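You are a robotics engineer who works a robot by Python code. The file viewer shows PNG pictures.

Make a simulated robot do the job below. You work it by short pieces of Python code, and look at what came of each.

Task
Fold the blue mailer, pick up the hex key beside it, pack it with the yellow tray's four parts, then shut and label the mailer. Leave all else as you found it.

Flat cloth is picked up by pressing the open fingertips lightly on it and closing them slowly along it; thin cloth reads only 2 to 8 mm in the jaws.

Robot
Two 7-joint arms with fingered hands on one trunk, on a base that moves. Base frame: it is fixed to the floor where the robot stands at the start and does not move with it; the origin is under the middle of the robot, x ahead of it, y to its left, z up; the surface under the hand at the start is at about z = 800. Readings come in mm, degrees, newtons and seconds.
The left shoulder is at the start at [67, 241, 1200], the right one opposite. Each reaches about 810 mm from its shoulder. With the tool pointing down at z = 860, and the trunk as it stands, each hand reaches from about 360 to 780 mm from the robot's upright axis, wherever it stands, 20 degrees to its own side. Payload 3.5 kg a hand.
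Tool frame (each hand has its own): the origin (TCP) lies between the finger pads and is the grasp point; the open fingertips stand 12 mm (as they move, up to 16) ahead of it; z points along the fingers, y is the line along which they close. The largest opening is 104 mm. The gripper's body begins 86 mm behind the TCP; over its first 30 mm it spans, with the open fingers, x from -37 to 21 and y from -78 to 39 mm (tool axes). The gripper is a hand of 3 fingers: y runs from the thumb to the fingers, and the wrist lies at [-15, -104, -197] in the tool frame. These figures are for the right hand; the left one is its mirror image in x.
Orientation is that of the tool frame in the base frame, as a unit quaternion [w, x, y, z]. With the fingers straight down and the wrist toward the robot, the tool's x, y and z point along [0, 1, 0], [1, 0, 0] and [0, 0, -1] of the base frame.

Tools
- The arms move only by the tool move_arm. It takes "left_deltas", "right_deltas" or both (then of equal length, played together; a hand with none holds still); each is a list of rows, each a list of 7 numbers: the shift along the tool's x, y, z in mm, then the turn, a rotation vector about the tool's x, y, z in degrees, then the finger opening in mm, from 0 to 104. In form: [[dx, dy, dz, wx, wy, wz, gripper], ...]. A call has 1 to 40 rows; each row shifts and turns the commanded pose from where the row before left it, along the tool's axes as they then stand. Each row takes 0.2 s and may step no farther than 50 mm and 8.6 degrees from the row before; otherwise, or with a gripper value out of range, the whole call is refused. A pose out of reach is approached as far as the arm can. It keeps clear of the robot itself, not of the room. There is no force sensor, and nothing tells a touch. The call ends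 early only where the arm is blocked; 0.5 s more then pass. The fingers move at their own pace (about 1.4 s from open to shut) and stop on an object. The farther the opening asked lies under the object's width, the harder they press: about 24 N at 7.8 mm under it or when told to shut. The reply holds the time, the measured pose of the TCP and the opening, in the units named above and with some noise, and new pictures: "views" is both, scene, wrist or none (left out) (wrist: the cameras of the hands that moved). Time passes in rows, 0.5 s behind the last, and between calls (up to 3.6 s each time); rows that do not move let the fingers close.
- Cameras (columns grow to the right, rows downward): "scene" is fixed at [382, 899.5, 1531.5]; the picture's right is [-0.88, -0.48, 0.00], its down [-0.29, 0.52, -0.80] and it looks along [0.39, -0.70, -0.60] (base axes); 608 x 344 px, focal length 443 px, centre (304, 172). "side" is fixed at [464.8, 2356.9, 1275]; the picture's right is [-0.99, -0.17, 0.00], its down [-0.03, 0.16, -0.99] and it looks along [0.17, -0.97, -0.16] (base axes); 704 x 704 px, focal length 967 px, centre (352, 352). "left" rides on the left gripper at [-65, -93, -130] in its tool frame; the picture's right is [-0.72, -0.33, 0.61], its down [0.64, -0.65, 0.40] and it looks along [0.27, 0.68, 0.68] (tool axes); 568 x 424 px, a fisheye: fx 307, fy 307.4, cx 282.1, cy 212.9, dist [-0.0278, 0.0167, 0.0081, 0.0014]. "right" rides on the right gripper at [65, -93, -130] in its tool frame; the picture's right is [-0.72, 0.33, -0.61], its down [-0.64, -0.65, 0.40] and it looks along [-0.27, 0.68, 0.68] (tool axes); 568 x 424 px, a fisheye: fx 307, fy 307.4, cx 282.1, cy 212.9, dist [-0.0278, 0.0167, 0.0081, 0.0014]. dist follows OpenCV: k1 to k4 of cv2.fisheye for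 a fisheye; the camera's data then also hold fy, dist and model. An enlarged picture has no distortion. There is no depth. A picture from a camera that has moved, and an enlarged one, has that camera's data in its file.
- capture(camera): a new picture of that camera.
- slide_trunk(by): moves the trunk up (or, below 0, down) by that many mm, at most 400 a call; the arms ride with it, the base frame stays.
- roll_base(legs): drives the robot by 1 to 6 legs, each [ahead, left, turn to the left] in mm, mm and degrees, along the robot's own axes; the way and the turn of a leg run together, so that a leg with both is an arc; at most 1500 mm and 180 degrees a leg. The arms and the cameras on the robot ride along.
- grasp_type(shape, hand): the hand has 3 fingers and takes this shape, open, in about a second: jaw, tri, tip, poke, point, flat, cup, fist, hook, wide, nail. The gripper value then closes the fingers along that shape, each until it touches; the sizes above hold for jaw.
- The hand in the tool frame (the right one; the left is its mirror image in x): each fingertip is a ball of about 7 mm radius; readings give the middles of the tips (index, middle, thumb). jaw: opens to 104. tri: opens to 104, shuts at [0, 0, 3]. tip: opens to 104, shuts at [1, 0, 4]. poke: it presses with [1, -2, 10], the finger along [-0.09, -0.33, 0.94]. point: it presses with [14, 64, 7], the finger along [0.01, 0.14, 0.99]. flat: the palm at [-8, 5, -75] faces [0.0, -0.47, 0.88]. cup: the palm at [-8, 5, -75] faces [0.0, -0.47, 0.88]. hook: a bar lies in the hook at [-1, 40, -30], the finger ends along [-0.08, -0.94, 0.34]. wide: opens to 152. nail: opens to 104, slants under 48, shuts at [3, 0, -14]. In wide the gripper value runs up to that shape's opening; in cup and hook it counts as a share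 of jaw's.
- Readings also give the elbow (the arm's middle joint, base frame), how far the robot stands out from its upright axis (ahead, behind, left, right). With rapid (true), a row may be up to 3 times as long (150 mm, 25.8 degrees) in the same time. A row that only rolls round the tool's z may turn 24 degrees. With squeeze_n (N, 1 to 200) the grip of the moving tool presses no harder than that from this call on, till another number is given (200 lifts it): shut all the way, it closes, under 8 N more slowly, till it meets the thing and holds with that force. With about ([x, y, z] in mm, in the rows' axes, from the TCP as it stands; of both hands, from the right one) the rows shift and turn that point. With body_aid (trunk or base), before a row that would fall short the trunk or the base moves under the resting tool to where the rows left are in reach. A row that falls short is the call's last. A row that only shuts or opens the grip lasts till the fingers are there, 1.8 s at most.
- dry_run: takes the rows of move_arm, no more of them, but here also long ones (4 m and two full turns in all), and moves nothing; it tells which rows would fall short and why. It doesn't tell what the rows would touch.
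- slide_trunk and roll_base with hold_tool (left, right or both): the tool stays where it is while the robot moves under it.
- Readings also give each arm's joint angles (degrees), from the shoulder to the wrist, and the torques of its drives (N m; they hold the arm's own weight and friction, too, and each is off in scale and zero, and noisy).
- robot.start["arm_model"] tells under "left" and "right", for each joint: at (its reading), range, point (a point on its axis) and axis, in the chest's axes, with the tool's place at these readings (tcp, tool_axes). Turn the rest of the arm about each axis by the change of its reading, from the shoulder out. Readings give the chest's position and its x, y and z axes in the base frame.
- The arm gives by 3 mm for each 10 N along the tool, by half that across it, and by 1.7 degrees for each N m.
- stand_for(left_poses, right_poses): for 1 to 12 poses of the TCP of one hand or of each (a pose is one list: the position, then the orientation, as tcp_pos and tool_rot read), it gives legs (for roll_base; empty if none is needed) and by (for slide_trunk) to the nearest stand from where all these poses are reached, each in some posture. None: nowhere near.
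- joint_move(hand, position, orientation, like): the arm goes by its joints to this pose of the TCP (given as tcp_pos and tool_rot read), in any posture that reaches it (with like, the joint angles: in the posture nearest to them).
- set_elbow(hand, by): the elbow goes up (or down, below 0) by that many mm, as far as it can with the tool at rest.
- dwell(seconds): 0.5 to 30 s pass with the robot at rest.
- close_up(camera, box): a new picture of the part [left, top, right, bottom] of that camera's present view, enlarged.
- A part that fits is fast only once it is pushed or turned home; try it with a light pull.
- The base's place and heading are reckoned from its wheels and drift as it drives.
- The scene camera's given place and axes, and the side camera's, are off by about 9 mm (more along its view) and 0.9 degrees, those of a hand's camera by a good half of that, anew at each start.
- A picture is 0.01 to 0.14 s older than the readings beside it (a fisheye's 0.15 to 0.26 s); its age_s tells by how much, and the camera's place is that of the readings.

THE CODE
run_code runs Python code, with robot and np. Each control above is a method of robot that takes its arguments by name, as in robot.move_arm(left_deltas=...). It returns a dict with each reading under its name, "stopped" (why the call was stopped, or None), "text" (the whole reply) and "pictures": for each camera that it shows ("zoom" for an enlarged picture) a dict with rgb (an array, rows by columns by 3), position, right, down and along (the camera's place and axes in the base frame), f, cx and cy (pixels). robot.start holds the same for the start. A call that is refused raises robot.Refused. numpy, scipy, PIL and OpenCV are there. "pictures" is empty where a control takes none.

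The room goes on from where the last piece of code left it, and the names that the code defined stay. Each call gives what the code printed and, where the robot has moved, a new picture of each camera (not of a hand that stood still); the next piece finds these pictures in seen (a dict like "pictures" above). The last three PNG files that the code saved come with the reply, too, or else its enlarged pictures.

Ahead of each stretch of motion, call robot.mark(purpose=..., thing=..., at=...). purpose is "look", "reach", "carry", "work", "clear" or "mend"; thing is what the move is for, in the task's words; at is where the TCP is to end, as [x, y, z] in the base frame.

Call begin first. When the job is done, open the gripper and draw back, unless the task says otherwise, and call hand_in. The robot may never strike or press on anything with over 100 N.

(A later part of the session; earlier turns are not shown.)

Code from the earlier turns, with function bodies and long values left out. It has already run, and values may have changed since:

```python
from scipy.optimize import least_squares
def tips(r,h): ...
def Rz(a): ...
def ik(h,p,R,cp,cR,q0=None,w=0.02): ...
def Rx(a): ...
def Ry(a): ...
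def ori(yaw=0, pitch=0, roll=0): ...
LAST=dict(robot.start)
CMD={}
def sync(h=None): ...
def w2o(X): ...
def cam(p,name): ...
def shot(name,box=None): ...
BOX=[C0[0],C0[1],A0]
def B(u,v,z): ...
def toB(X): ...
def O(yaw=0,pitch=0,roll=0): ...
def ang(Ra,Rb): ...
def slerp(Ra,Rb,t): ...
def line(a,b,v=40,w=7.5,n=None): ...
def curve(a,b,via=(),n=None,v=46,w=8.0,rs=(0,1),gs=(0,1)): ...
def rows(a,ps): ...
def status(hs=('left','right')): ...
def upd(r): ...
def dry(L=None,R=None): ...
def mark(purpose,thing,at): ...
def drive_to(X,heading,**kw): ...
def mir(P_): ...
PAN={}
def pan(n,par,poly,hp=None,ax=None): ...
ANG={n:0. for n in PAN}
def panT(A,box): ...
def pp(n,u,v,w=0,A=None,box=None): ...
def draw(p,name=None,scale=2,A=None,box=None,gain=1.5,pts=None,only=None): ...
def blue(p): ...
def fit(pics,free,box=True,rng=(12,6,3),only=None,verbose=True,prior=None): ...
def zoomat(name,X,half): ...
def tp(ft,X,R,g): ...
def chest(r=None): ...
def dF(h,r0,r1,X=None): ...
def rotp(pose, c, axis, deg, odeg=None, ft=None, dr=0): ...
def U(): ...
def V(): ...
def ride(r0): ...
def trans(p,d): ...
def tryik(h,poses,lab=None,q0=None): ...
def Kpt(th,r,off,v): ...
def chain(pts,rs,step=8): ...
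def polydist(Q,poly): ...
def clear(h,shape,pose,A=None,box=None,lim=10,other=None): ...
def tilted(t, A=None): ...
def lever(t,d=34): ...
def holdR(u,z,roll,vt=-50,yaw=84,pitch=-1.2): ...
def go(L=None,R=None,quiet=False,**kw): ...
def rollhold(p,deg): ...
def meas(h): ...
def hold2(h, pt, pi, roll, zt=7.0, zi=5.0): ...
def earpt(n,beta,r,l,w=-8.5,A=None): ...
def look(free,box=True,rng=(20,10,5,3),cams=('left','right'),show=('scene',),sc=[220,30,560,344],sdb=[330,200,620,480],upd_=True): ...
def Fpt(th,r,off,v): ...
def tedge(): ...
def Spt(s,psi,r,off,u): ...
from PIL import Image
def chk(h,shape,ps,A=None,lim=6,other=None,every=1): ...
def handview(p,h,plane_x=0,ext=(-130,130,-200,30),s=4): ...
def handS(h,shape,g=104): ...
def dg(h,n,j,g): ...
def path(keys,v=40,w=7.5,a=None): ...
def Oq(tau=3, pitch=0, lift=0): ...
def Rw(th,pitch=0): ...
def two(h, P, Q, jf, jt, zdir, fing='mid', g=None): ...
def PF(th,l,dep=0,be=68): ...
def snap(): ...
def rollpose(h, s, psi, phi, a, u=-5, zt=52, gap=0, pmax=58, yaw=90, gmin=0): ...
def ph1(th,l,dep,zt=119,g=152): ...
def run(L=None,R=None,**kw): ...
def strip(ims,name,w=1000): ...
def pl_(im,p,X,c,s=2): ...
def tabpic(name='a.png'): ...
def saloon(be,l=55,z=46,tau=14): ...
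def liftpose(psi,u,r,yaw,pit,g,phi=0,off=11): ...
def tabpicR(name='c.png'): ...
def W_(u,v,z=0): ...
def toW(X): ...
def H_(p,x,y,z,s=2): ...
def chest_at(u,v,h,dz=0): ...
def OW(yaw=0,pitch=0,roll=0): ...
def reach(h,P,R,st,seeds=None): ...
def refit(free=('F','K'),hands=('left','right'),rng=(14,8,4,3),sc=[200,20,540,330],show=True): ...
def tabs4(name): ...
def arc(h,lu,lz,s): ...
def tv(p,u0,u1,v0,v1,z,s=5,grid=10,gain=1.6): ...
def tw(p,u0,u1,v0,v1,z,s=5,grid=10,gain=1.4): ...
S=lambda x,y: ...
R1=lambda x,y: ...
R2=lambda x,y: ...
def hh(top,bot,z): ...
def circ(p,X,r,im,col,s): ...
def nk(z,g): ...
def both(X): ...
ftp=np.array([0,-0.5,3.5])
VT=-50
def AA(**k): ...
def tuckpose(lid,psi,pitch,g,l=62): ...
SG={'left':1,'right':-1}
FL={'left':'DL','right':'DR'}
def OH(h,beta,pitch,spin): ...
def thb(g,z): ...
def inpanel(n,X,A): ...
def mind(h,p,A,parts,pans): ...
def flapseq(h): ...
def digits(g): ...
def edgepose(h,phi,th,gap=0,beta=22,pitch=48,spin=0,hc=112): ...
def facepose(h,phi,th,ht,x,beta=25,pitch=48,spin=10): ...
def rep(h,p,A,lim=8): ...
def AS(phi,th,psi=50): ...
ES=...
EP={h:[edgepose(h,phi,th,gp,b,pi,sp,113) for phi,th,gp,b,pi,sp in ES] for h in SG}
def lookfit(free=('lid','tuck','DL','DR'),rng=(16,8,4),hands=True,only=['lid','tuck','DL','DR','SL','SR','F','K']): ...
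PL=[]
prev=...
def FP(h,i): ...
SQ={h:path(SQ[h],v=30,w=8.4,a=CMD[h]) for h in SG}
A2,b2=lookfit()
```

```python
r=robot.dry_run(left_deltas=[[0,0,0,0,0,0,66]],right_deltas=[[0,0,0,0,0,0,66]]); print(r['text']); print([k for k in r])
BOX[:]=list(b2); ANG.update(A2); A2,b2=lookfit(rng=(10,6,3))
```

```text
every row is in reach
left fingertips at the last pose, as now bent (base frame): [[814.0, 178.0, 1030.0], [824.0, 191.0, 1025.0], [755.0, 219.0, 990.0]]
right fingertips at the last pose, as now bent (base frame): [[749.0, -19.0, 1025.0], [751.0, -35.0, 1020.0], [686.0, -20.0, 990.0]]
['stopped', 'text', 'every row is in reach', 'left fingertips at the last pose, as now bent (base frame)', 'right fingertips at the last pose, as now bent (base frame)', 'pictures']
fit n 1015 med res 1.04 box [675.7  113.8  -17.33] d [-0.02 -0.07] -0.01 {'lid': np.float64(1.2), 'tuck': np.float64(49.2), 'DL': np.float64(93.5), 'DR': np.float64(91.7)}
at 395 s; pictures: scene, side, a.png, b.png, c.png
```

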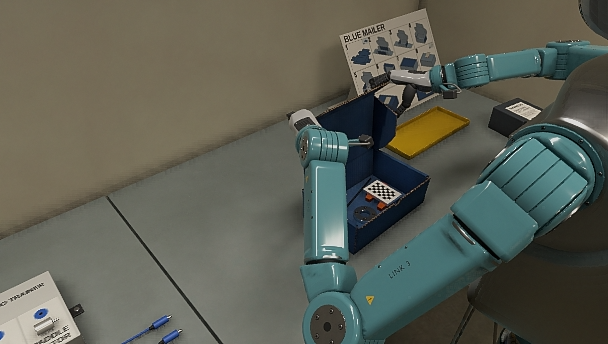

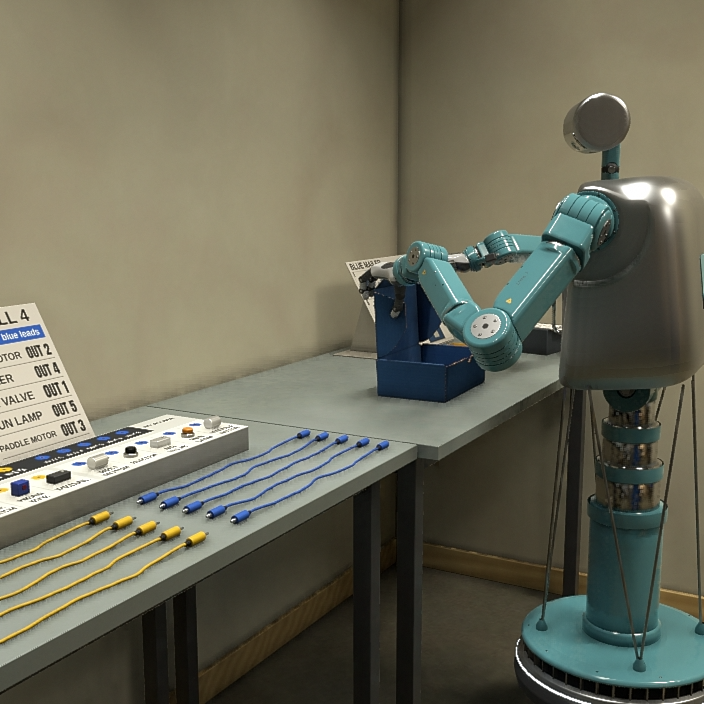

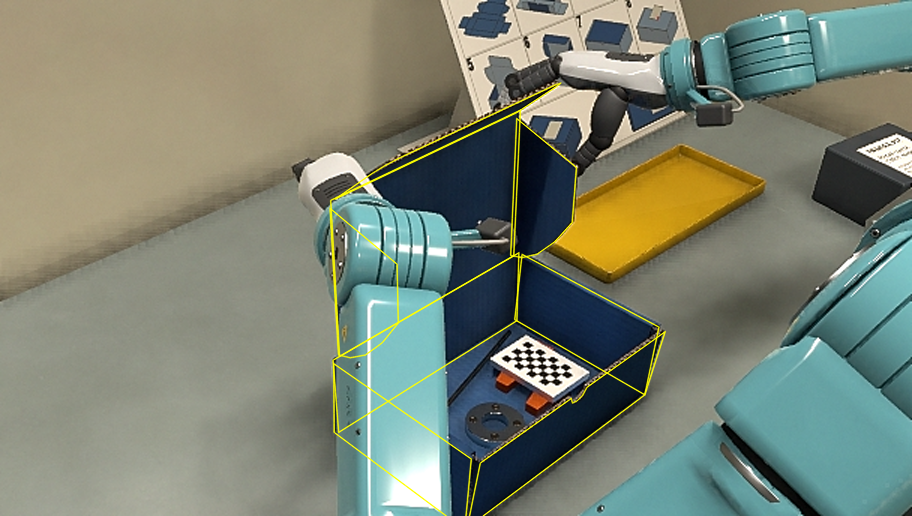

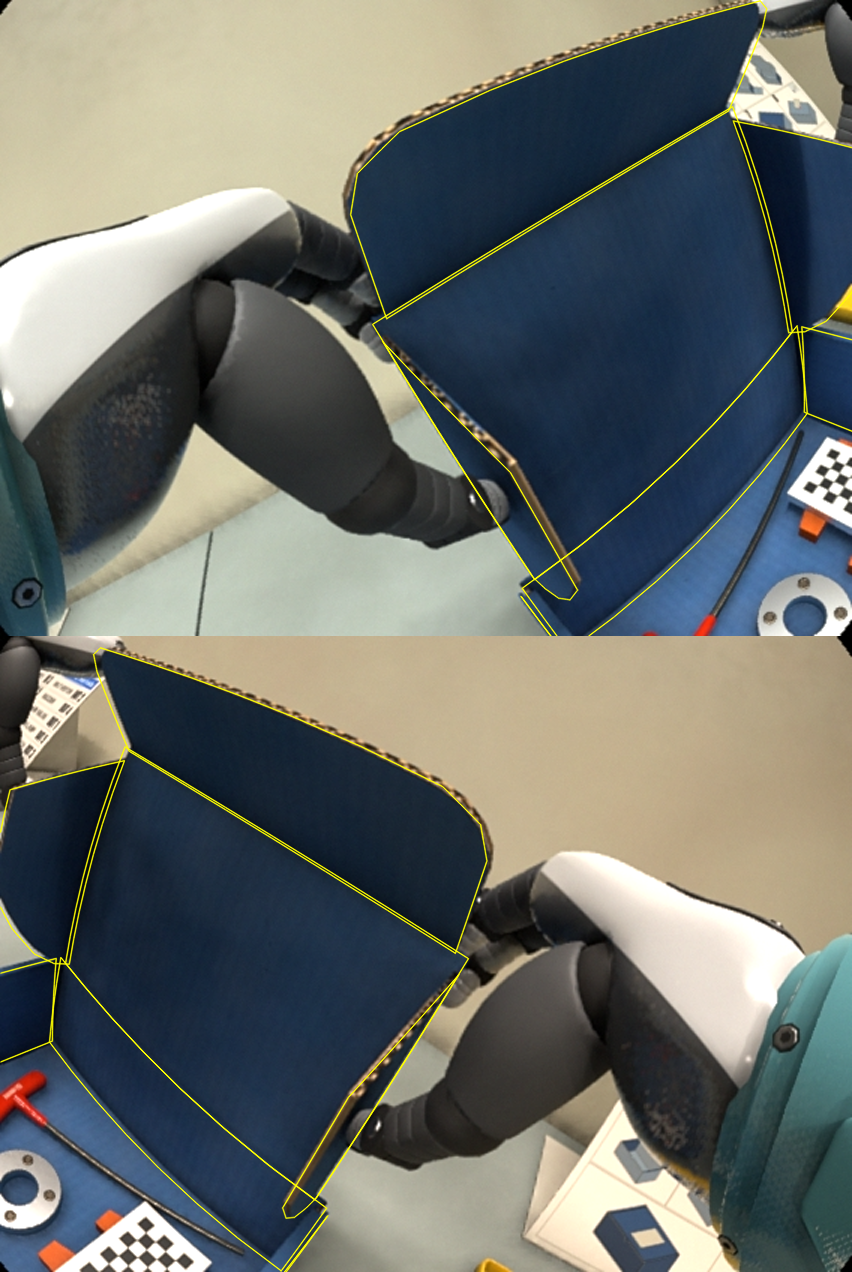

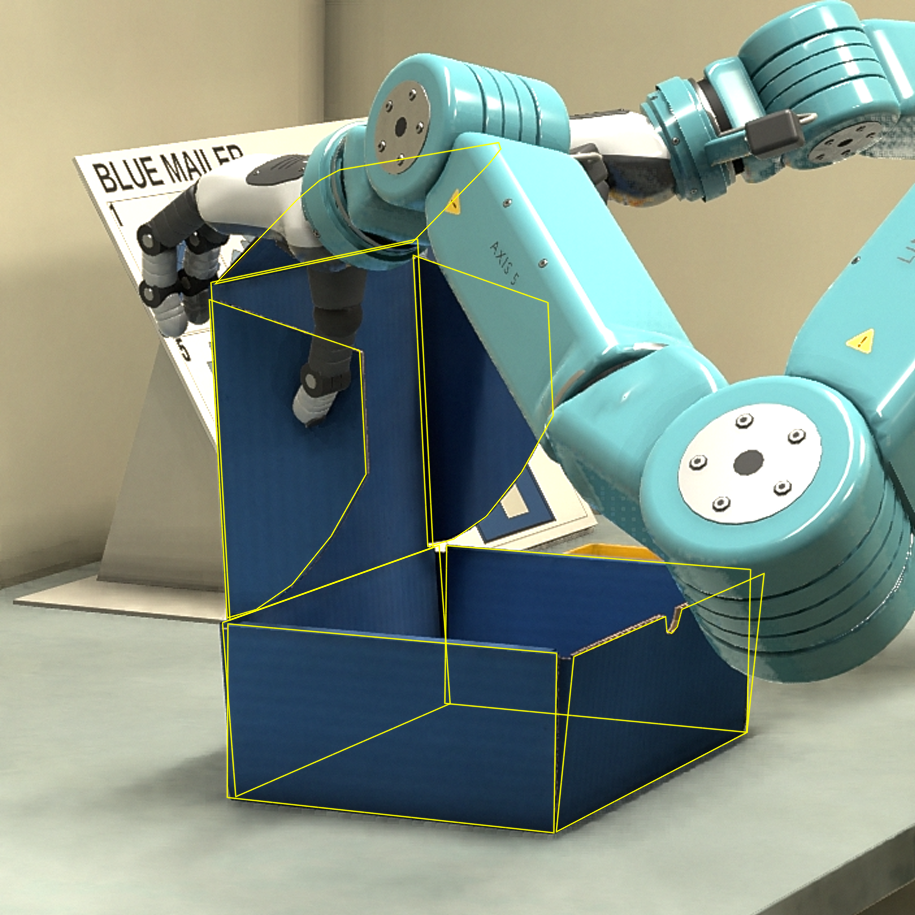

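```python
BOX[:]=list(b2); ANG.update(A2)
TH_={'left':np.array([0.5,-41.8,2.5]),'right':np.array([-0.5,-43.8,2.8])}; GO={'left':66,'right':70}
hx={}
for h in SG:
    m=meas(h); X=m[0]+m[1]@TH_[h]; q=inpanel(FL[h],X,AS(94,-3.8))-[165,SG[h]*119,0]; hx[h]=q; print(h,q.round(1))
def arcpose(h,th,ht,x,ori):
    A=AS(94,th); R=OH(h,*ori); p=tp(TH_[h],pp(FL[h],165+ht,SG[h]*(119+x),-8.6,A),R,GO[h]); return p
stg=[(1,(49,33,-32)),(8,(51,33,-33)),(16,(52,34,-33)),(24,(52,35,-32)),(32,(53,36,-32)),(39,(54,37,-33)),(45,(55,37.5,-34))]
SQ={}
for h in SG:
    dv=CMD[h][0]-meas(h)[0]; SQ[h]=[]
    for th,o in stg:
        p=arcpose(h,th,hx[h][0],abs(hx[h][1]),o); SQ[h].append((p[0]+dv,p[1],p[2]))
        if th in (8,24,45): rep(h,p,AS(94,th))
mark('work','mailer lid',SQ['left'][-1][0])
r=run(SQ['left'][:4],SQ['right'][:4]); status()
ANG.update(AS(93,22)); A2,b2=lookfit()
BOX[:]=list(b2)
for h in SG: print(h,[(inpanel(FL[h],X,A2)-[165,SG[h]*119,0]).round().tolist() for X in tips(LAST,h)[2:]],[(inpanel('lid',X,A2)-[165,0,0]).round().tolist() for X in tips(LAST,h)[:2]])
```

```text
left [102.4  51.6  -8.6]
right [ 98.  -52.6  -9.5]
l [ 58. 116. 200.] idx [131. 101. -21.] mid [125. 116. -27.] thb [103.  51.  -8.] {'idx:lid': 7.6, 'idx:tuck': 7.6, 'thb:DL': -1.7}
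l [ 34. 115. 180.] idx [113. 100. -25.] mid [105. 114. -30.] thb [103.  50.  -8.] {'thb:DL': -1.7}
l [ 13. 116. 143.] idx [ 86. 100. -24.] mid [ 76. 114. -26.] thb [102.  50.  -8.] {'thb:DL': -1.7}
r [  59. -116.  197.] idx [ 128. -101.  -23.] mid [ 122. -115.  -30.] thb [ 99. -52.  -8.] {'idx:lid': 7.1, 'idx:tuck': 7.6, 'thb:DR': -1.5}
r [  36. -115.  176.] idx [109. -99. -28.] mid [ 101. -113.  -33.] thb [ 99. -51.  -8.] {'thb:DR': -1.5}
r [  17. -115.  141.] idx [  81. -100.  -27.] mid [  71. -113.  -29.] thb [ 98. -51.  -8.] {'thb:DR': -1.5}
dry 4 rows: every row is in reach
left fingertips at the last pose, as now bent (base frame): [[770.0, 189.0, 998.0], [781.0, 201.0, 993.0], [713.0, 233.0, 957.0]]
right fingertips at the last pose, as now bent (base frame): [[708.0, -2.0, 993.0], [711.0, -18.0, 988.0], [646.0, -7.0, 957.0]]
left tcp [ 36.04 115.47 180.6 ] dev [ 2.73 -1.29  0.78] rot 0.4 w 63.0 jaw tipsB [[68.5, 99.4, 198.9], [76.6, 113.9, 193.9], [2.3, 122.5, 159.4]]
   q [14.1, 43.9, -14.4, 130.8, 38.3, -46.8, 30.2] tq [8.3, 5.97, 2.09, 4.02, 0.31, 0.93, 0.18] elb [-327.  392.  183.] ft [[-6.3, 39.9, 3.9], [11.0, 41.0, 4.4], [-1.2, -40.4, 2.1]]
right tcp [  35.3  -116.16  179.4 ] dev [ 0.82  0.14 -0.6 ] rot 0.1 w 71.5 wide tipsB [[70.0, -99.9, 198.1], [76.4, -114.2, 193.3], [-2.0, -124.8, 154.3]]
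   q [64.8, 50.5, -79.1, 129.7, 5.3, -49.1, 86.8] tq [8.23, 2.68, 4.87, 1.36, -0.37, 0.62, 0.34] elb [-209. -507.  289.] ft [[5.8, 42.0, 4.3], [-10.6, 41.9, 4.0], [-0.1, -45.7, 3.5]]
NOTE: ["left joints allow a turn about the tool's z of: [30.0, -80.0]", "right joints allow a turn about the tool's z of: [110.0, -320.0]"]
left tcp [ 36.04 115.47 180.6 ] dev [ 2.73 -1.29  0.78] rot 0.4 w 63.0 jaw tipsB [[68.5, 99.4, 198.9], [76.6, 113.9, 193.9], [2.3, 122.5, 159.4]]
   q [14.1, 43.9, -14.4, 130.8, 38.3, -46.8, 30.2] tq [8.3, 5.97, 2.09, 4.02, 0.31, 0.93, 0.18] elb [-327.  392.  183.] ft [[-6.3, 39.9, 3.9], [11.0, 41.0, 4.4], [-1.2, -40.4, 2.1]]
right tcp [  35.3  -116.16  179.4 ] dev [ 0.82  0.14 -0.6 ] rot 0.1 w 71.5 wide tipsB [[70.0, -99.9, 198.1], [76.4, -114.2, 193.3], [-2.0, -124.8, 154.3]]
   q [64.8, 50.5, -79.1, 129.7, 5.3, -49.1, 86.8] tq [8.23, 2.68, 4.87, 1.36, -0.37, 0.62, 0.34] elb [-209. -507.  289.] ft [[5.8, 42.0, 4.3], [-10.6, 41.9, 4.0], [-0.1, -45.7, 3.5]]
fit n 1215 med res 1.44 box [675.45 113.52 -17.09] d [-0.15 -0.34] 0.23 {'lid': np.float64(22.4), 'tuck': np.float64(762.4), 'DL': np.float64(95.6), 'DR': np.float64(86.6)}
left [[97.0, 59.0, -10.0]] [[115.0, 99.0, -15.0], [108.0, 114.0, -22.0]]
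right [[94.0, -66.0, -2.0]] [[114.0, -100.0, -16.0], [107.0, -114.0, -20.0]]
at 396 s; pictures: scene, right, left, side, a.png, b.png, c.png
```

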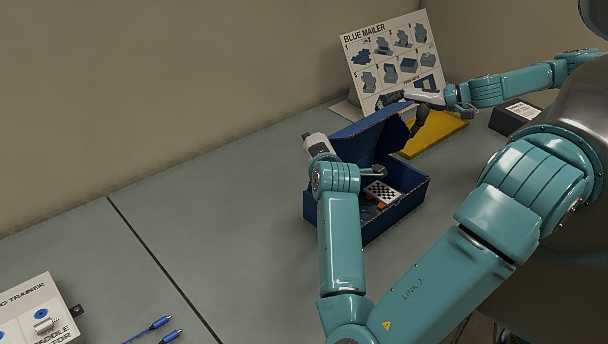

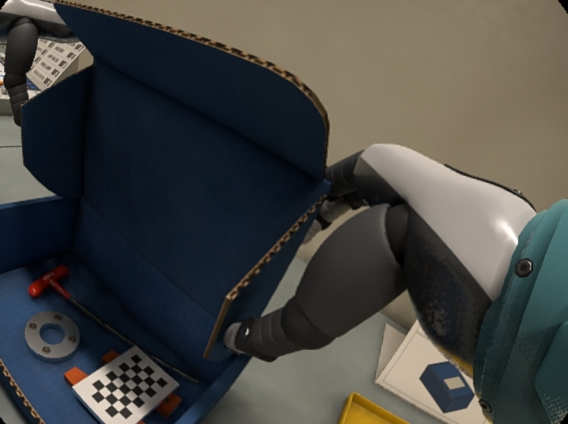

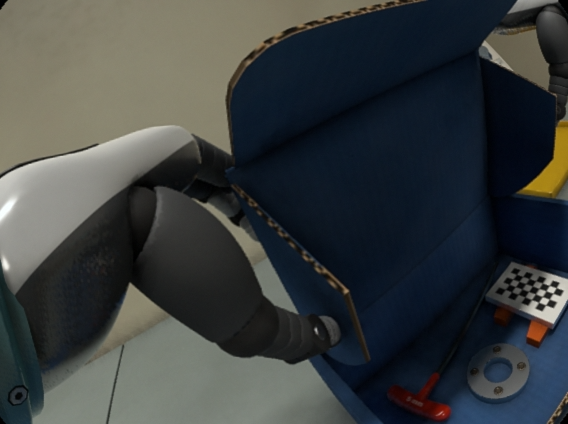

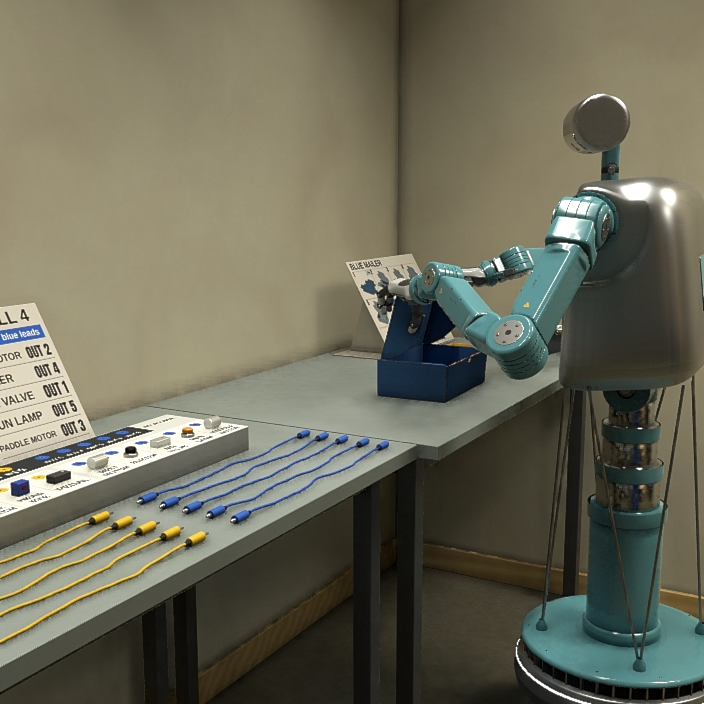

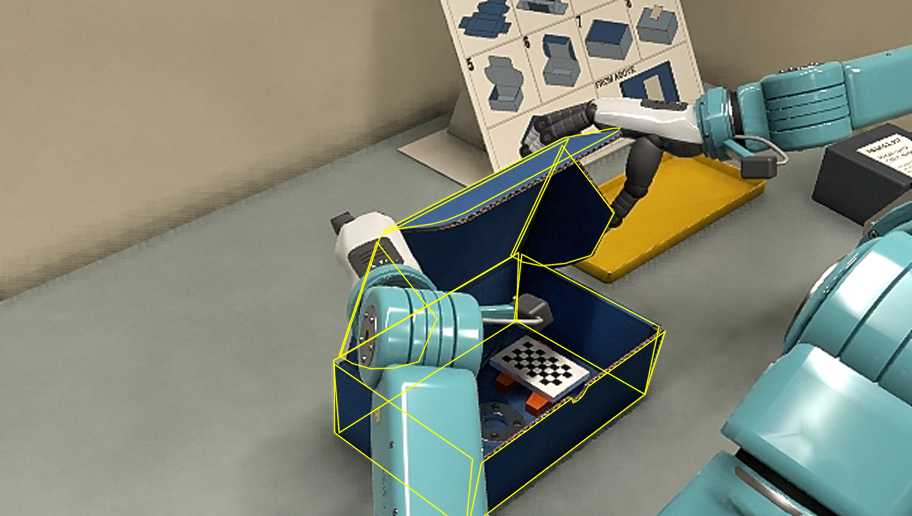

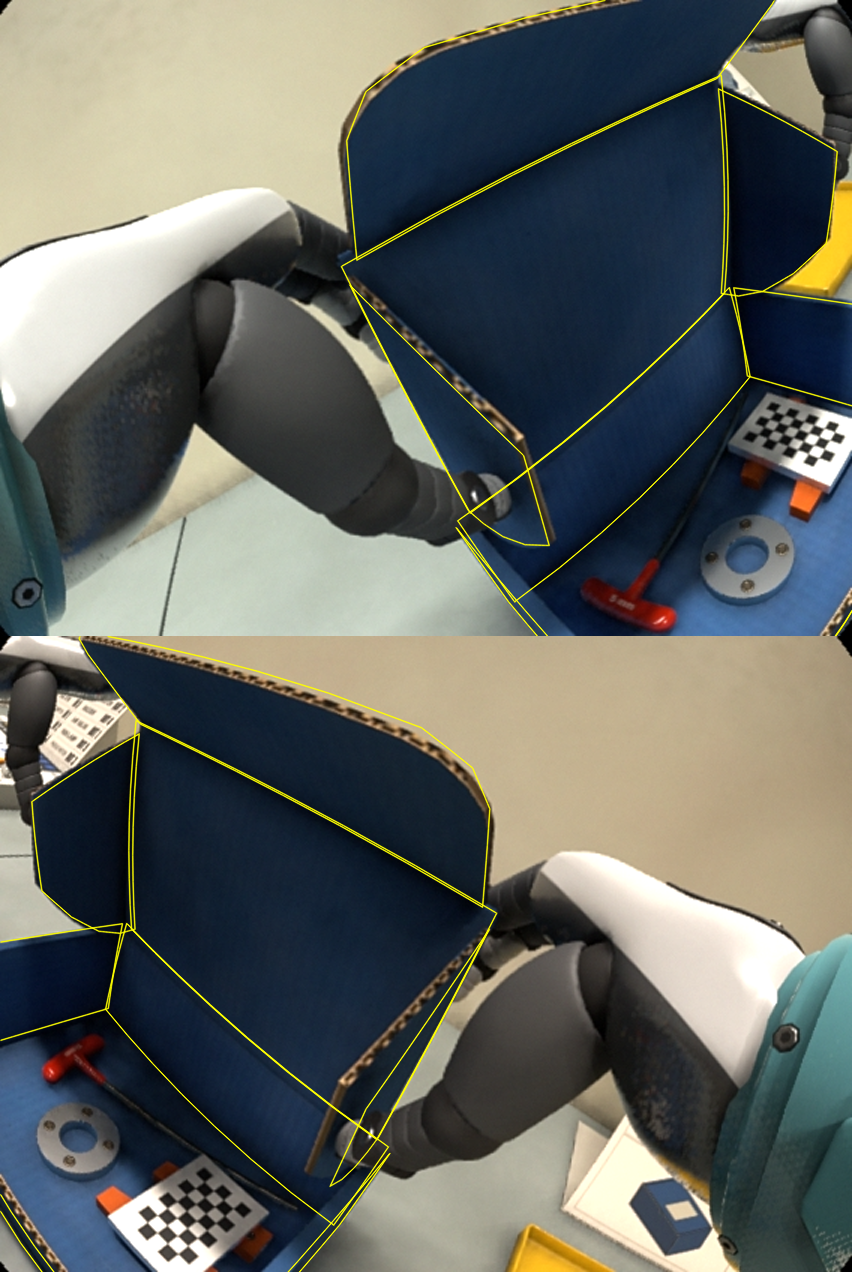

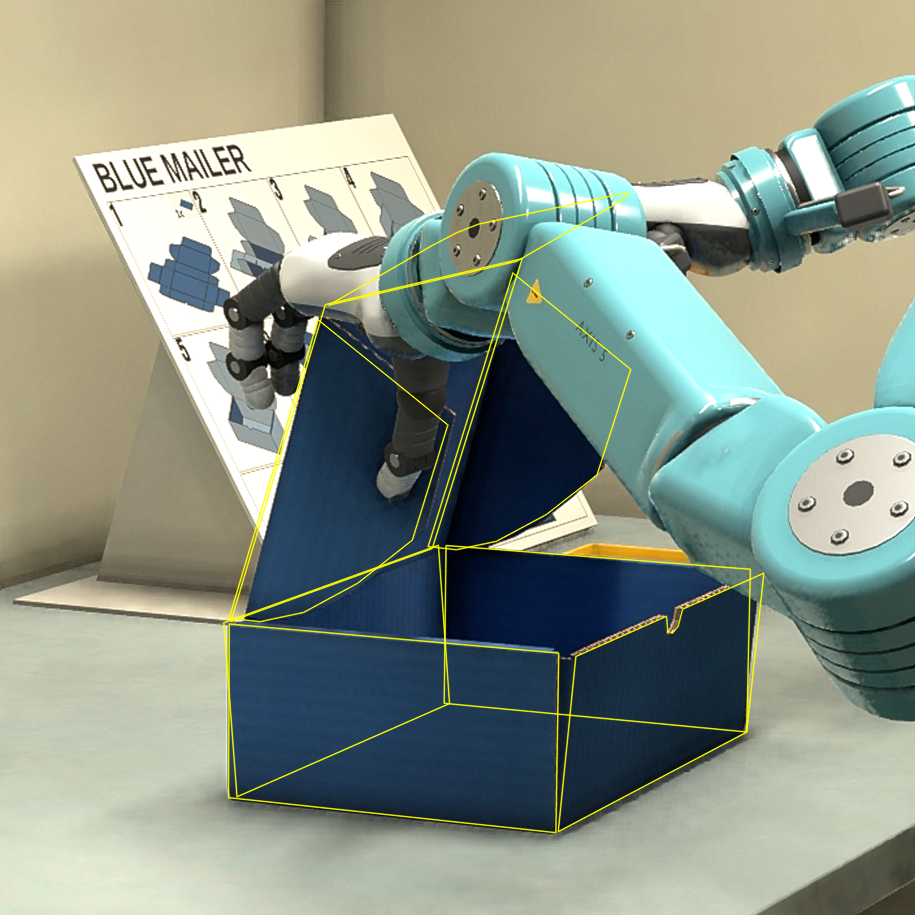

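```python
ANG.update(K=90,lid=17,tuck=49,DL=94,DR=93); A2,b2=lookfit(free=('K','lid','tuck','DL','DR'),rng=(10,6,3))
BOX[:]=list(b2)
for h in SG: print(h,[(inpanel(FL[h],X,A2)-[165,SG[h]*119,0]).round().tolist() for X in tips(LAST,h)[2:]],[(inpanel('lid',X,A2)-[165,0,0]).round().tolist() for X in tips(LAST,h)[:2]])
```

```text
fit n 1270 med res 1.08 box [675.6  113.65 -17.13] d [0.1  0.17] -0.04 {'K': np.float64(89.8), 'lid': np.float64(14.9), 'tuck': np.float64(49.1), 'DL': np.float64(94.9), 'DR': np.float64(92.3)}
left [[92.0, 57.0, -9.0]] [[113.0, 99.0, -17.0], [106.0, 114.0, -23.0]]
right [[88.0, -63.0, -8.0]] [[112.0, -100.0, -17.0], [106.0, -114.0, -22.0]]
at 396 s; pictures: a.png, b.png, c.png
```

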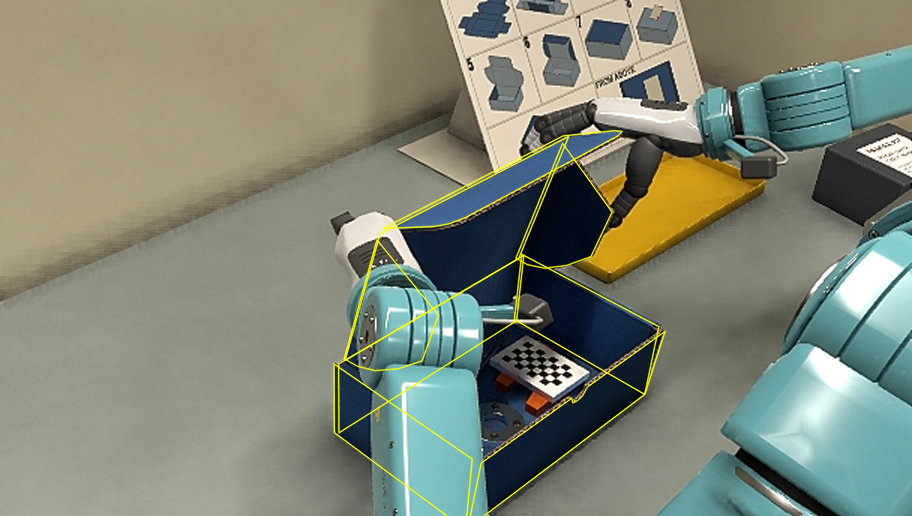

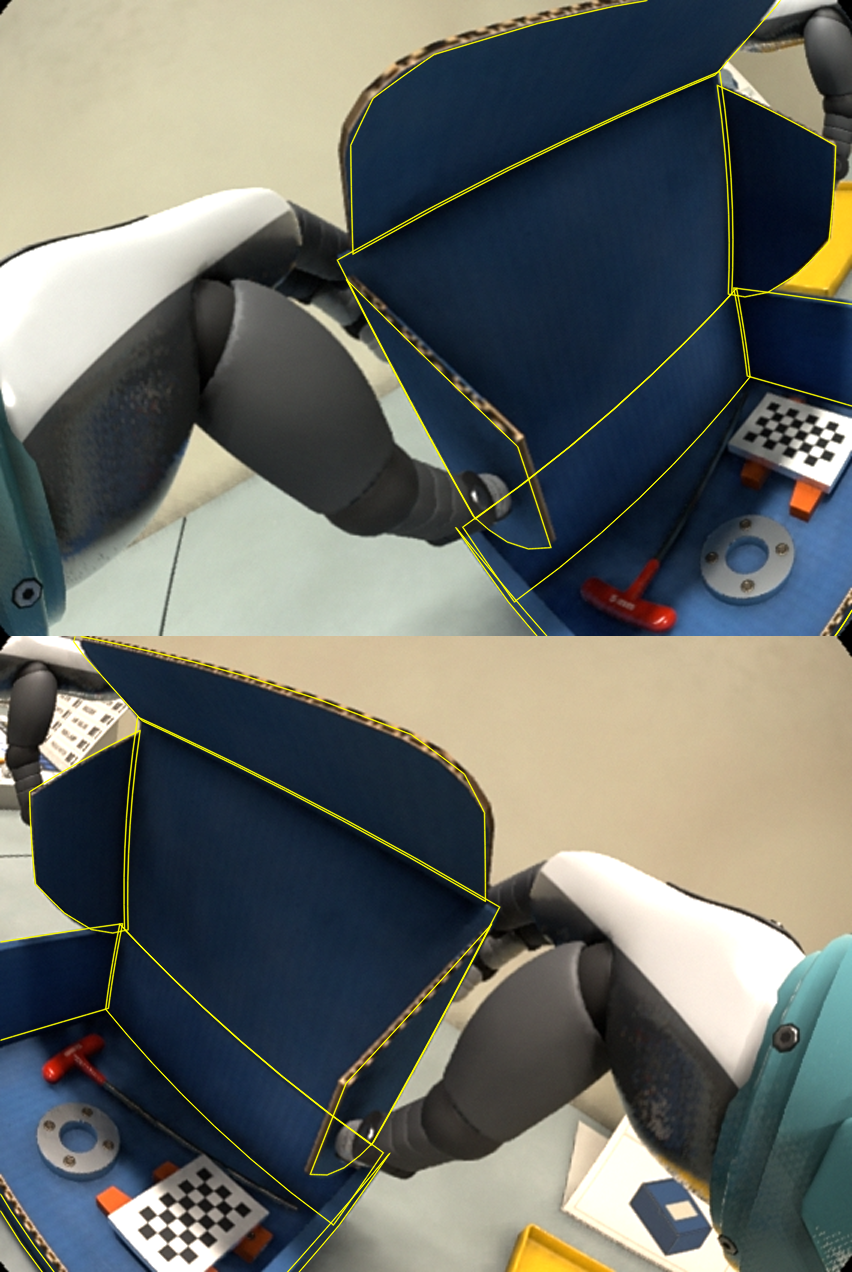

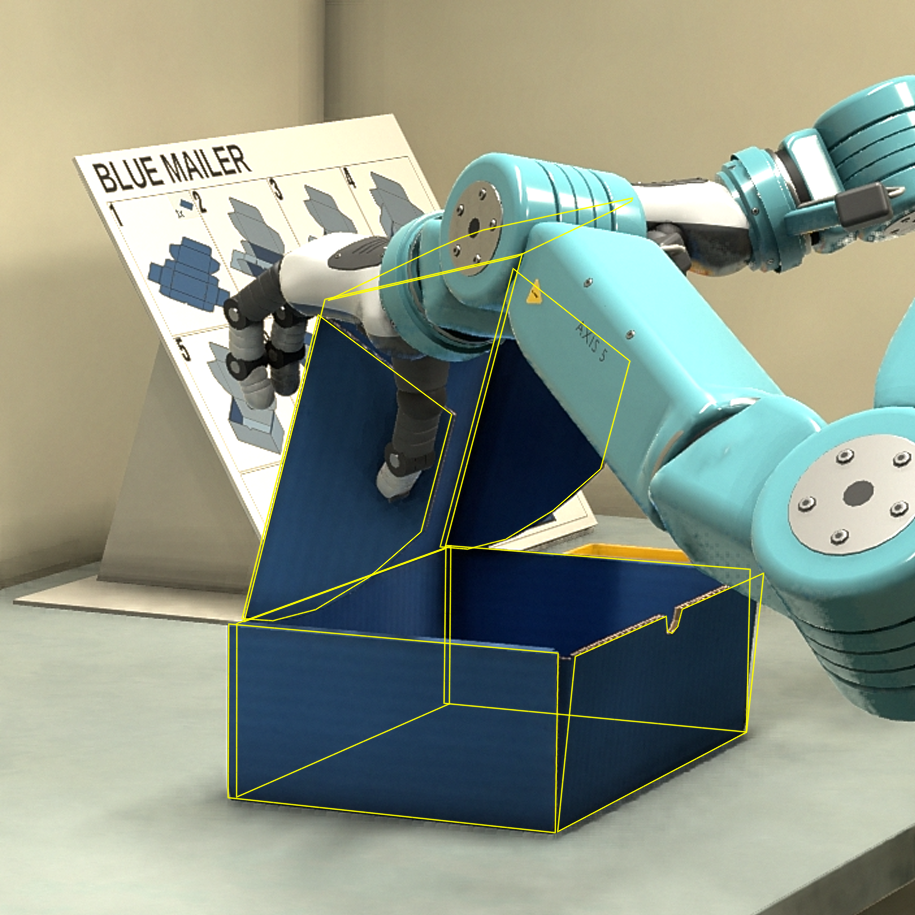

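```python
ANG.update(A2); ANG['K']=90
def AS(phi,th,psi=49): return AA(lid=th,DL=phi,DR=phi,tuck=psi)
FI={h:np.array(LAST[h+'_fingertips'],float) for h in SG}
def pose2(h,th,x):
    return tp(FI[h][2],pp(FL[h],165+x[3],SG[h]*(119+x[4]),-8.8,AS(94,th)),OH(h,*x[:3]),GO[h])
PL2={}
for h in SG:
    prev=np.array([52,35,-32,92 if h=='left' else 88,57 if h=='left' else 63.]); PL2[h]=[]
    for th,wx in [(18,0.15),(24,0.4),(32,0.6),(40,0.6),(47,0.6),(53,0.6)]:
        A=AS(94,th)
        def f(x):
            p=pose2(h,th,x); fi=inpanel('lid',p[0]+p[1]@FI[h][0],A)-[165,0,0]; tz=toB(p[0]+p[1]@FI[h][2])[2]
            return np.r_[(fi[2]+8.3)*(1.0 if th>20 else 0.5),max(0,abs(fi[1])-104)*0.5,max(0,fi[0]-142)*0.5,max(0,9-mind(h,p,A,['palm'],['tuck','lid']))*1.0,max(0,5-mind(h,p,A,['idx','mid'],['tuck']))*0.8,max(0,112-tz)*0.6,(x-prev)*[0.15,0.15,0.12,0.15,0.15],(x[4]-56)*wx,(x[3]-100)*0.1]
        s=least_squares(f,prev+0.01,diff_step=1e-3); prev=s.x; PL2[h].append((th,s.x.copy())); print(th,s.x.round(1),round(s.cost,1),end=' '); rep(h,pose2(h,th,s.x),A,lim=6)
```

```text
18 [ 53.7  41.2 -32.   93.   63.6] 2.2 l [ 24. 117. 177.] idx [117. 103.  -9.] mid [108. 116. -16.] thb [ 92.  63. -10.] {'idx:lid': -2.1, 'idx:tuck': 4.8, 'idx:DL': -0.6, 'thb:DL': 0.1}
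24 [ 62.7  44.  -28.5  90.3  60.5] 3.9 l [ 18. 112. 168.] idx [113.  92.  -9.] mid [103. 104. -17.] thb [89. 60. -9.] {'idx:lid': -1.2, 'idx:tuck': 4.4, 'idx:DL': 0.4, 'thb:DL': -0.1}
32 [ 67.1  44.6 -21.6  93.5  56.7] 1.2 l [  8. 107. 162.] idx [115.  83.  -8.] mid [104.  92. -17.] thb [93. 56. -9.] {'idx:lid': -0.3, 'idx:tuck': 5.0, 'idx:DL': 5.9, 'thb:DL': -0.2}
40 [ 69.3  44.9 -19.2  95.6  56.2] 0.3 l [ -1. 105. 150.] idx [111.  80.  -8.] mid [ 99.  88. -16.] thb [95. 56. -9.] {'idx:lid': -0.3, 'thb:DL': -0.3}
47 [ 70.1  44.1 -17.8  99.5  55.9] 0.2 l [ -8. 104. 140.] idx [108.  78.  -8.] mid [ 95.  86. -15.] thb [98. 55. -9.] {'idx:lid': -0.3, 'thb:DL': -0.3}
53 [ 71.   43.1 -16.3 114.2  54.5] 4.8 l [-22. 103. 138.] idx [117.  75.  -8.] mid [103.  83. -14.] thb [113.  54.  -9.] {'mid:lid': 6.0, 'idx:lid': -0.3, 'thb:DL': -0.3}
18 [ 54.6  42.1 -33.2  88.5  69.6] 4.6 r [  23. -116.  176.] idx [ 116. -102.  -10.] mid [ 108. -115.  -16.] thb [ 91. -67.  -9.] {'idx:lid': -2.7, 'idx:tuck': 4.6, 'idx:DR': -1.3, 'thb:DR': -1.0}
24 [ 69.8  52.5 -26.5  85.2  61.1] 8.9 r [  17. -110.  172.] idx [124. -89.  -8.] mid [113. -98. -18.] thb [ 87. -58.  -8.] {'idx:lid': -0.9, 'idx:tuck': 4.2, 'idx:DR': 2.1, 'thb:DR': -1.3}
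32 [ 74.   50.7 -18.6  89.6  56.6] 1.8 r [   6. -104.  167.] idx [126. -79.  -8.] mid [115. -86. -18.] thb [ 92. -54.  -8.] {'idx:lid': -0.6, 'idx:tuck': 5.0, 'thb:DR': -1.7}
40 [ 75.7  49.6 -14.8  92.8  56.2] 0.5 r [  -4. -102.  156.] idx [124. -74.  -8.] mid [111. -80. -18.] thb [ 95. -53.  -8.] {'idx:lid': -0.5, 'thb:DR': -1.9}
47 [ 77.   48.5 -12.1  99.1  55.8] 0.6 r [ -14. -100.  147.] idx [125. -71.  -8.] mid [112. -76. -17.] thb [101. -53.  -7.] {'idx:lid': -0.4, 'thb:DR': -2.1}
53 [ 78.2  47.1  -9.6 114.1  54.4] 4.9 r [-30. -98. 145.] idx [136. -68.  -8.] mid [122. -72. -16.] thb [115. -52.  -7.] {'idx:lid': -0.3, 'thb:DR': -2.2}
at 396 s; pictures: none, as the robot has not moved
```

```python
import inspect
print(ANG); print(BOX)
for k,v in PAN.items(): print(k,v)
print(PL2)
status()
```

```text
{'base': 0.0, 'F': 85, 'K': 90, 'lid': np.float64(14.902369279493067), 'tuck': np.float64(49.14936681827692), 'FEL': 90, 'KEL': 90, 'SL': 90, 'TL': 90, 'IL': 90, 'DL': np.float64(94.93667699105262), 'FER': 90, 'KER': 90, 'SR': 90, 'TR': 90, 'IR': 90, 'DR': np.float64(92.3185747810356), 'tx': 0, 'ty': 0, 'dz': 0}
[np.float64(675.601546122278), np.float64(113.652666087042), np.float64(-17.13089600404639)]
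base {'par': None, 'poly': array([[ -81.5, -130. ],
       [  81.5, -130. ],
       [  81.5,  130. ],
       [ -81.5,  130. ]]), 'hp': None, 'ax': None}
F {'par': 'base', 'poly': array([[ -81.5, -128.5],
       [ -81.5,  128.5],
       [-164. ,  128.5],
       [-164. ,   11. ],
       [-156. ,    7. ],
       [-154. ,    0. ],
       [-156. ,   -7. ],
       [-164. ,  -11. ],
       [-164. , -128.5]]), 'hp': (-81.5, 0), 'ax': (0, 1)}
K {'par': 'base', 'poly': array([[  81.5, -128.5],
       [ 165. , -128.5],
       [ 165. ,  128.5],
       [  81.5,  128.5]]), 'hp': (81.5, 0), 'ax': (0, -1)}
lid {'par': 'K', 'poly': array([[ 165. , -120.5],
       [ 325. , -120.5],
       [ 325. ,  120.5],
       [ 165. ,  120.5]]), 'hp': (165, 0), 'ax': (0, -1)}
tuck {'par': 'lid', 'poly': array([[ 325., -115.],
       [ 384., -114.],
       [ 396., -109.],
       [ 402.,  -96.],
       [ 402.,   96.],
       [ 396.,  109.],
       [ 384.,  114.],
       [ 325.,  115.]]), 'hp': (325, 0), 'ax': (0, -1)}
FEL {'par': 'F', 'poly': array([[ -84.5,  127. ],
       [ -84.5,  199. ],
       [ -89. ,  204. ],
       [-146.3,  204. ],
       [-158.5,  179. ],
       [-162. ,  127. ]]), 'hp': (0, 127), 'ax': (1, 0)}
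KEL {'par': 'K', 'poly': array([[ 84.5, 127. ],
       [163. , 127. ],
       [159. , 179. ],
       [146. , 204. ],
       [ 89. , 204. ],
       [ 84.5, 199. ]]), 'hp': (0, 127), 'ax': (1, 0)}
SL {'par': 'base', 'poly': array([[-83. , 130. ],
       [ 83. , 130. ],
       [ 83. , 213.5],
       [-83. , 213.5]]), 'hp': (0, 130), 'ax': (1, 0)}
TL {'par': 'SL', 'poly': array([[-79. , 213.5],
       [ 79. , 213.5],
       [ 79. , 219.5],
       [-79. , 219.5]]), 'hp': (0, 213.5), 'ax': (1, 0)}
IL {'par': 'TL', 'poly': array([[-79. , 219.5],
       [ 79. , 219.5],
       [ 75.6, 300.4],
       [-75.6, 300.4]]), 'hp': (0, 219.5), 'ax': (1, 0)}
DL {'par': 'lid', 'poly': array([[166. , 119. ],
       [317. , 119. ],
       [291.6, 193. ],
       [234. , 193. ],
       [205. , 174. ],
       [182. , 153. ],
       [170. , 134. ]]), 'hp': (0, 119), 'ax': (1, 0)}
FER {'par': 'F', 'poly': array([[-162. , -127. ],
       [-158.5, -179. ],
       [-146.3, -204. ],
       [ -89. , -204. ],
       [ -84.5, -199. ],
       [ -84.5, -127. ]]), 'hp': (0, -127), 'ax': (-1, 0)}
KER {'par': 'K', 'poly': array([[  84.5, -199. ],
       [  89. , -204. ],
       [ 146. , -204. ],
       [ 159. , -179. ],
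       [ 163. , -127. ],
       [  84.5, -127. ]]), 'hp': (0, -127), 'ax': (-1, 0)}
SR {'par': 'base', 'poly': array([[ -83. , -213.5],
       [  83. , -213.5],
       [  83. , -130. ],
       [ -83. , -130. ]]), 'hp': (0, -130), 'ax': (-1, 0)}
TR {'par': 'SR', 'poly': array([[ -79. , -219.5],
       [  79. , -219.5],
       [  79. , -213.5],
       [ -79. , -213.5]]), 'hp': (0, -213.5), 'ax': (-1, 0)}
IR {'par': 'TR', 'poly': array([[ -75.6, -300.4],
       [  75.6, -300.4],
       [  79. , -219.5],
       [ -79. , -219.5]]), 'hp': (0, -219.5), 'ax': (-1, 0)}
DR {'par': 'lid', 'poly': array([[ 170. , -134. ],
       [ 182. , -153. ],
       [ 205. , -174. ],
       [ 234. , -193. ],
       [ 291.6, -193. ],
       [ 317. , -119. ],
       [ 166. , -119. ]]), 'hp': (0, -119), 'ax': (-1, 0)}
{'left': [(18, array([ 53.69,  41.24, -32.05,  92.97,  63.55])), (24, array([ 62.66,  43.97, -28.54,  90.3 ,  60.51])), (32, array([ 67.14,  44.63, -21.65,  93.54,  56.66])), (40, array([ 69.27,  44.88, -19.22,  95.64,  56.2 ])), (47, array([ 70.09,  44.12, -17.76,  99.52,  55.87])), (53, array([ 70.96,  43.06, -16.27, 114.16,  54.46]))], 'right': [(18, array([ 54.56,  42.07, -33.19,  88.54,  69.62])), (24, array([ 69.8 ,  52.5 , -26.49,  85.15,  61.14])), (32, array([ 73.98,  50.7 , -18.56,  89.62,  56.61])), (40, array([ 75.71,  49.63, -14.81,  92.81,  56.19])), (47, array([ 77.  ,  48.49, -12.11,  99.1 ,  55.76])), (53, array([ 78.21,  47.07,  -9.59, 114.09,  54.45]))]}
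left tcp [ 36.49 115.52 180.6 ] dev [ 2.72 -1.3   0.78] rot 0.4 w 63.0 jaw tipsB [[68.9, 99.3, 198.9], [77.0, 113.8, 193.9], [2.8, 122.7, 159.4]]
   q [14.1, 43.9, -14.4, 130.8, 38.3, -46.8, 30.2] tq [8.3, 5.97, 2.09, 4.02, 0.31, 0.93, 0.18] elb [-325.  394.  183.] ft [[-6.3, 39.9, 3.9], [11.0, 41.0, 4.4], [-1.2, -40.4, 2.1]]
right tcp [  34.95 -116.11  179.4 ] dev [ 0.82  0.14 -0.6 ] rot 0.1 w 71.5 wide tipsB [[69.7, -99.9, 198.1], [76.0, -114.3, 193.3], [-2.4, -124.6, 154.3]]
   q [64.8, 50.5, -79.1, 129.7, 5.3, -49.1, 86.8] tq [8.23, 2.68, 4.87, 1.36, -0.37, 0.62, 0.34] elb [-210. -506.  289.] ft [[5.8, 42.0, 4.3], [-10.6, 41.9, 4.0], [-0.1, -45.7, 3.5]]
at 396 s; pictures: none, as the robot has not moved
```

```python
A2,b2=lookfit(free=('K','lid','tuck','DL','DR'))
print(FI,GO,VT,ftp)
```

```text
fit n 1334 med res 1.18 box [675.66 113.64 -17.13] d [0.06 0.  ] -0.0 {'K': np.float64(89.8), 'lid': np.float64(15.0), 'tuck': np.float64(49.1), 'DL': np.float64(94.9), 'DR': np.float64(92.3)}
{'left': array([[ -6.3,  39.9,   3.9],
       [ 11. ,  41. ,   4.4],
       [ -1.2, -40.4,   2.1]]), 'right': array([[  5.8,  42. ,   4.3],
       [-10.6,  41.9,   4. ],
       [ -0.1, -45.7,   3.5]])} {'left': 66, 'right': 70} -50 [ 0.  -0.5  3.5]
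at 396 s; pictures: a.png, b.png, c.png
```

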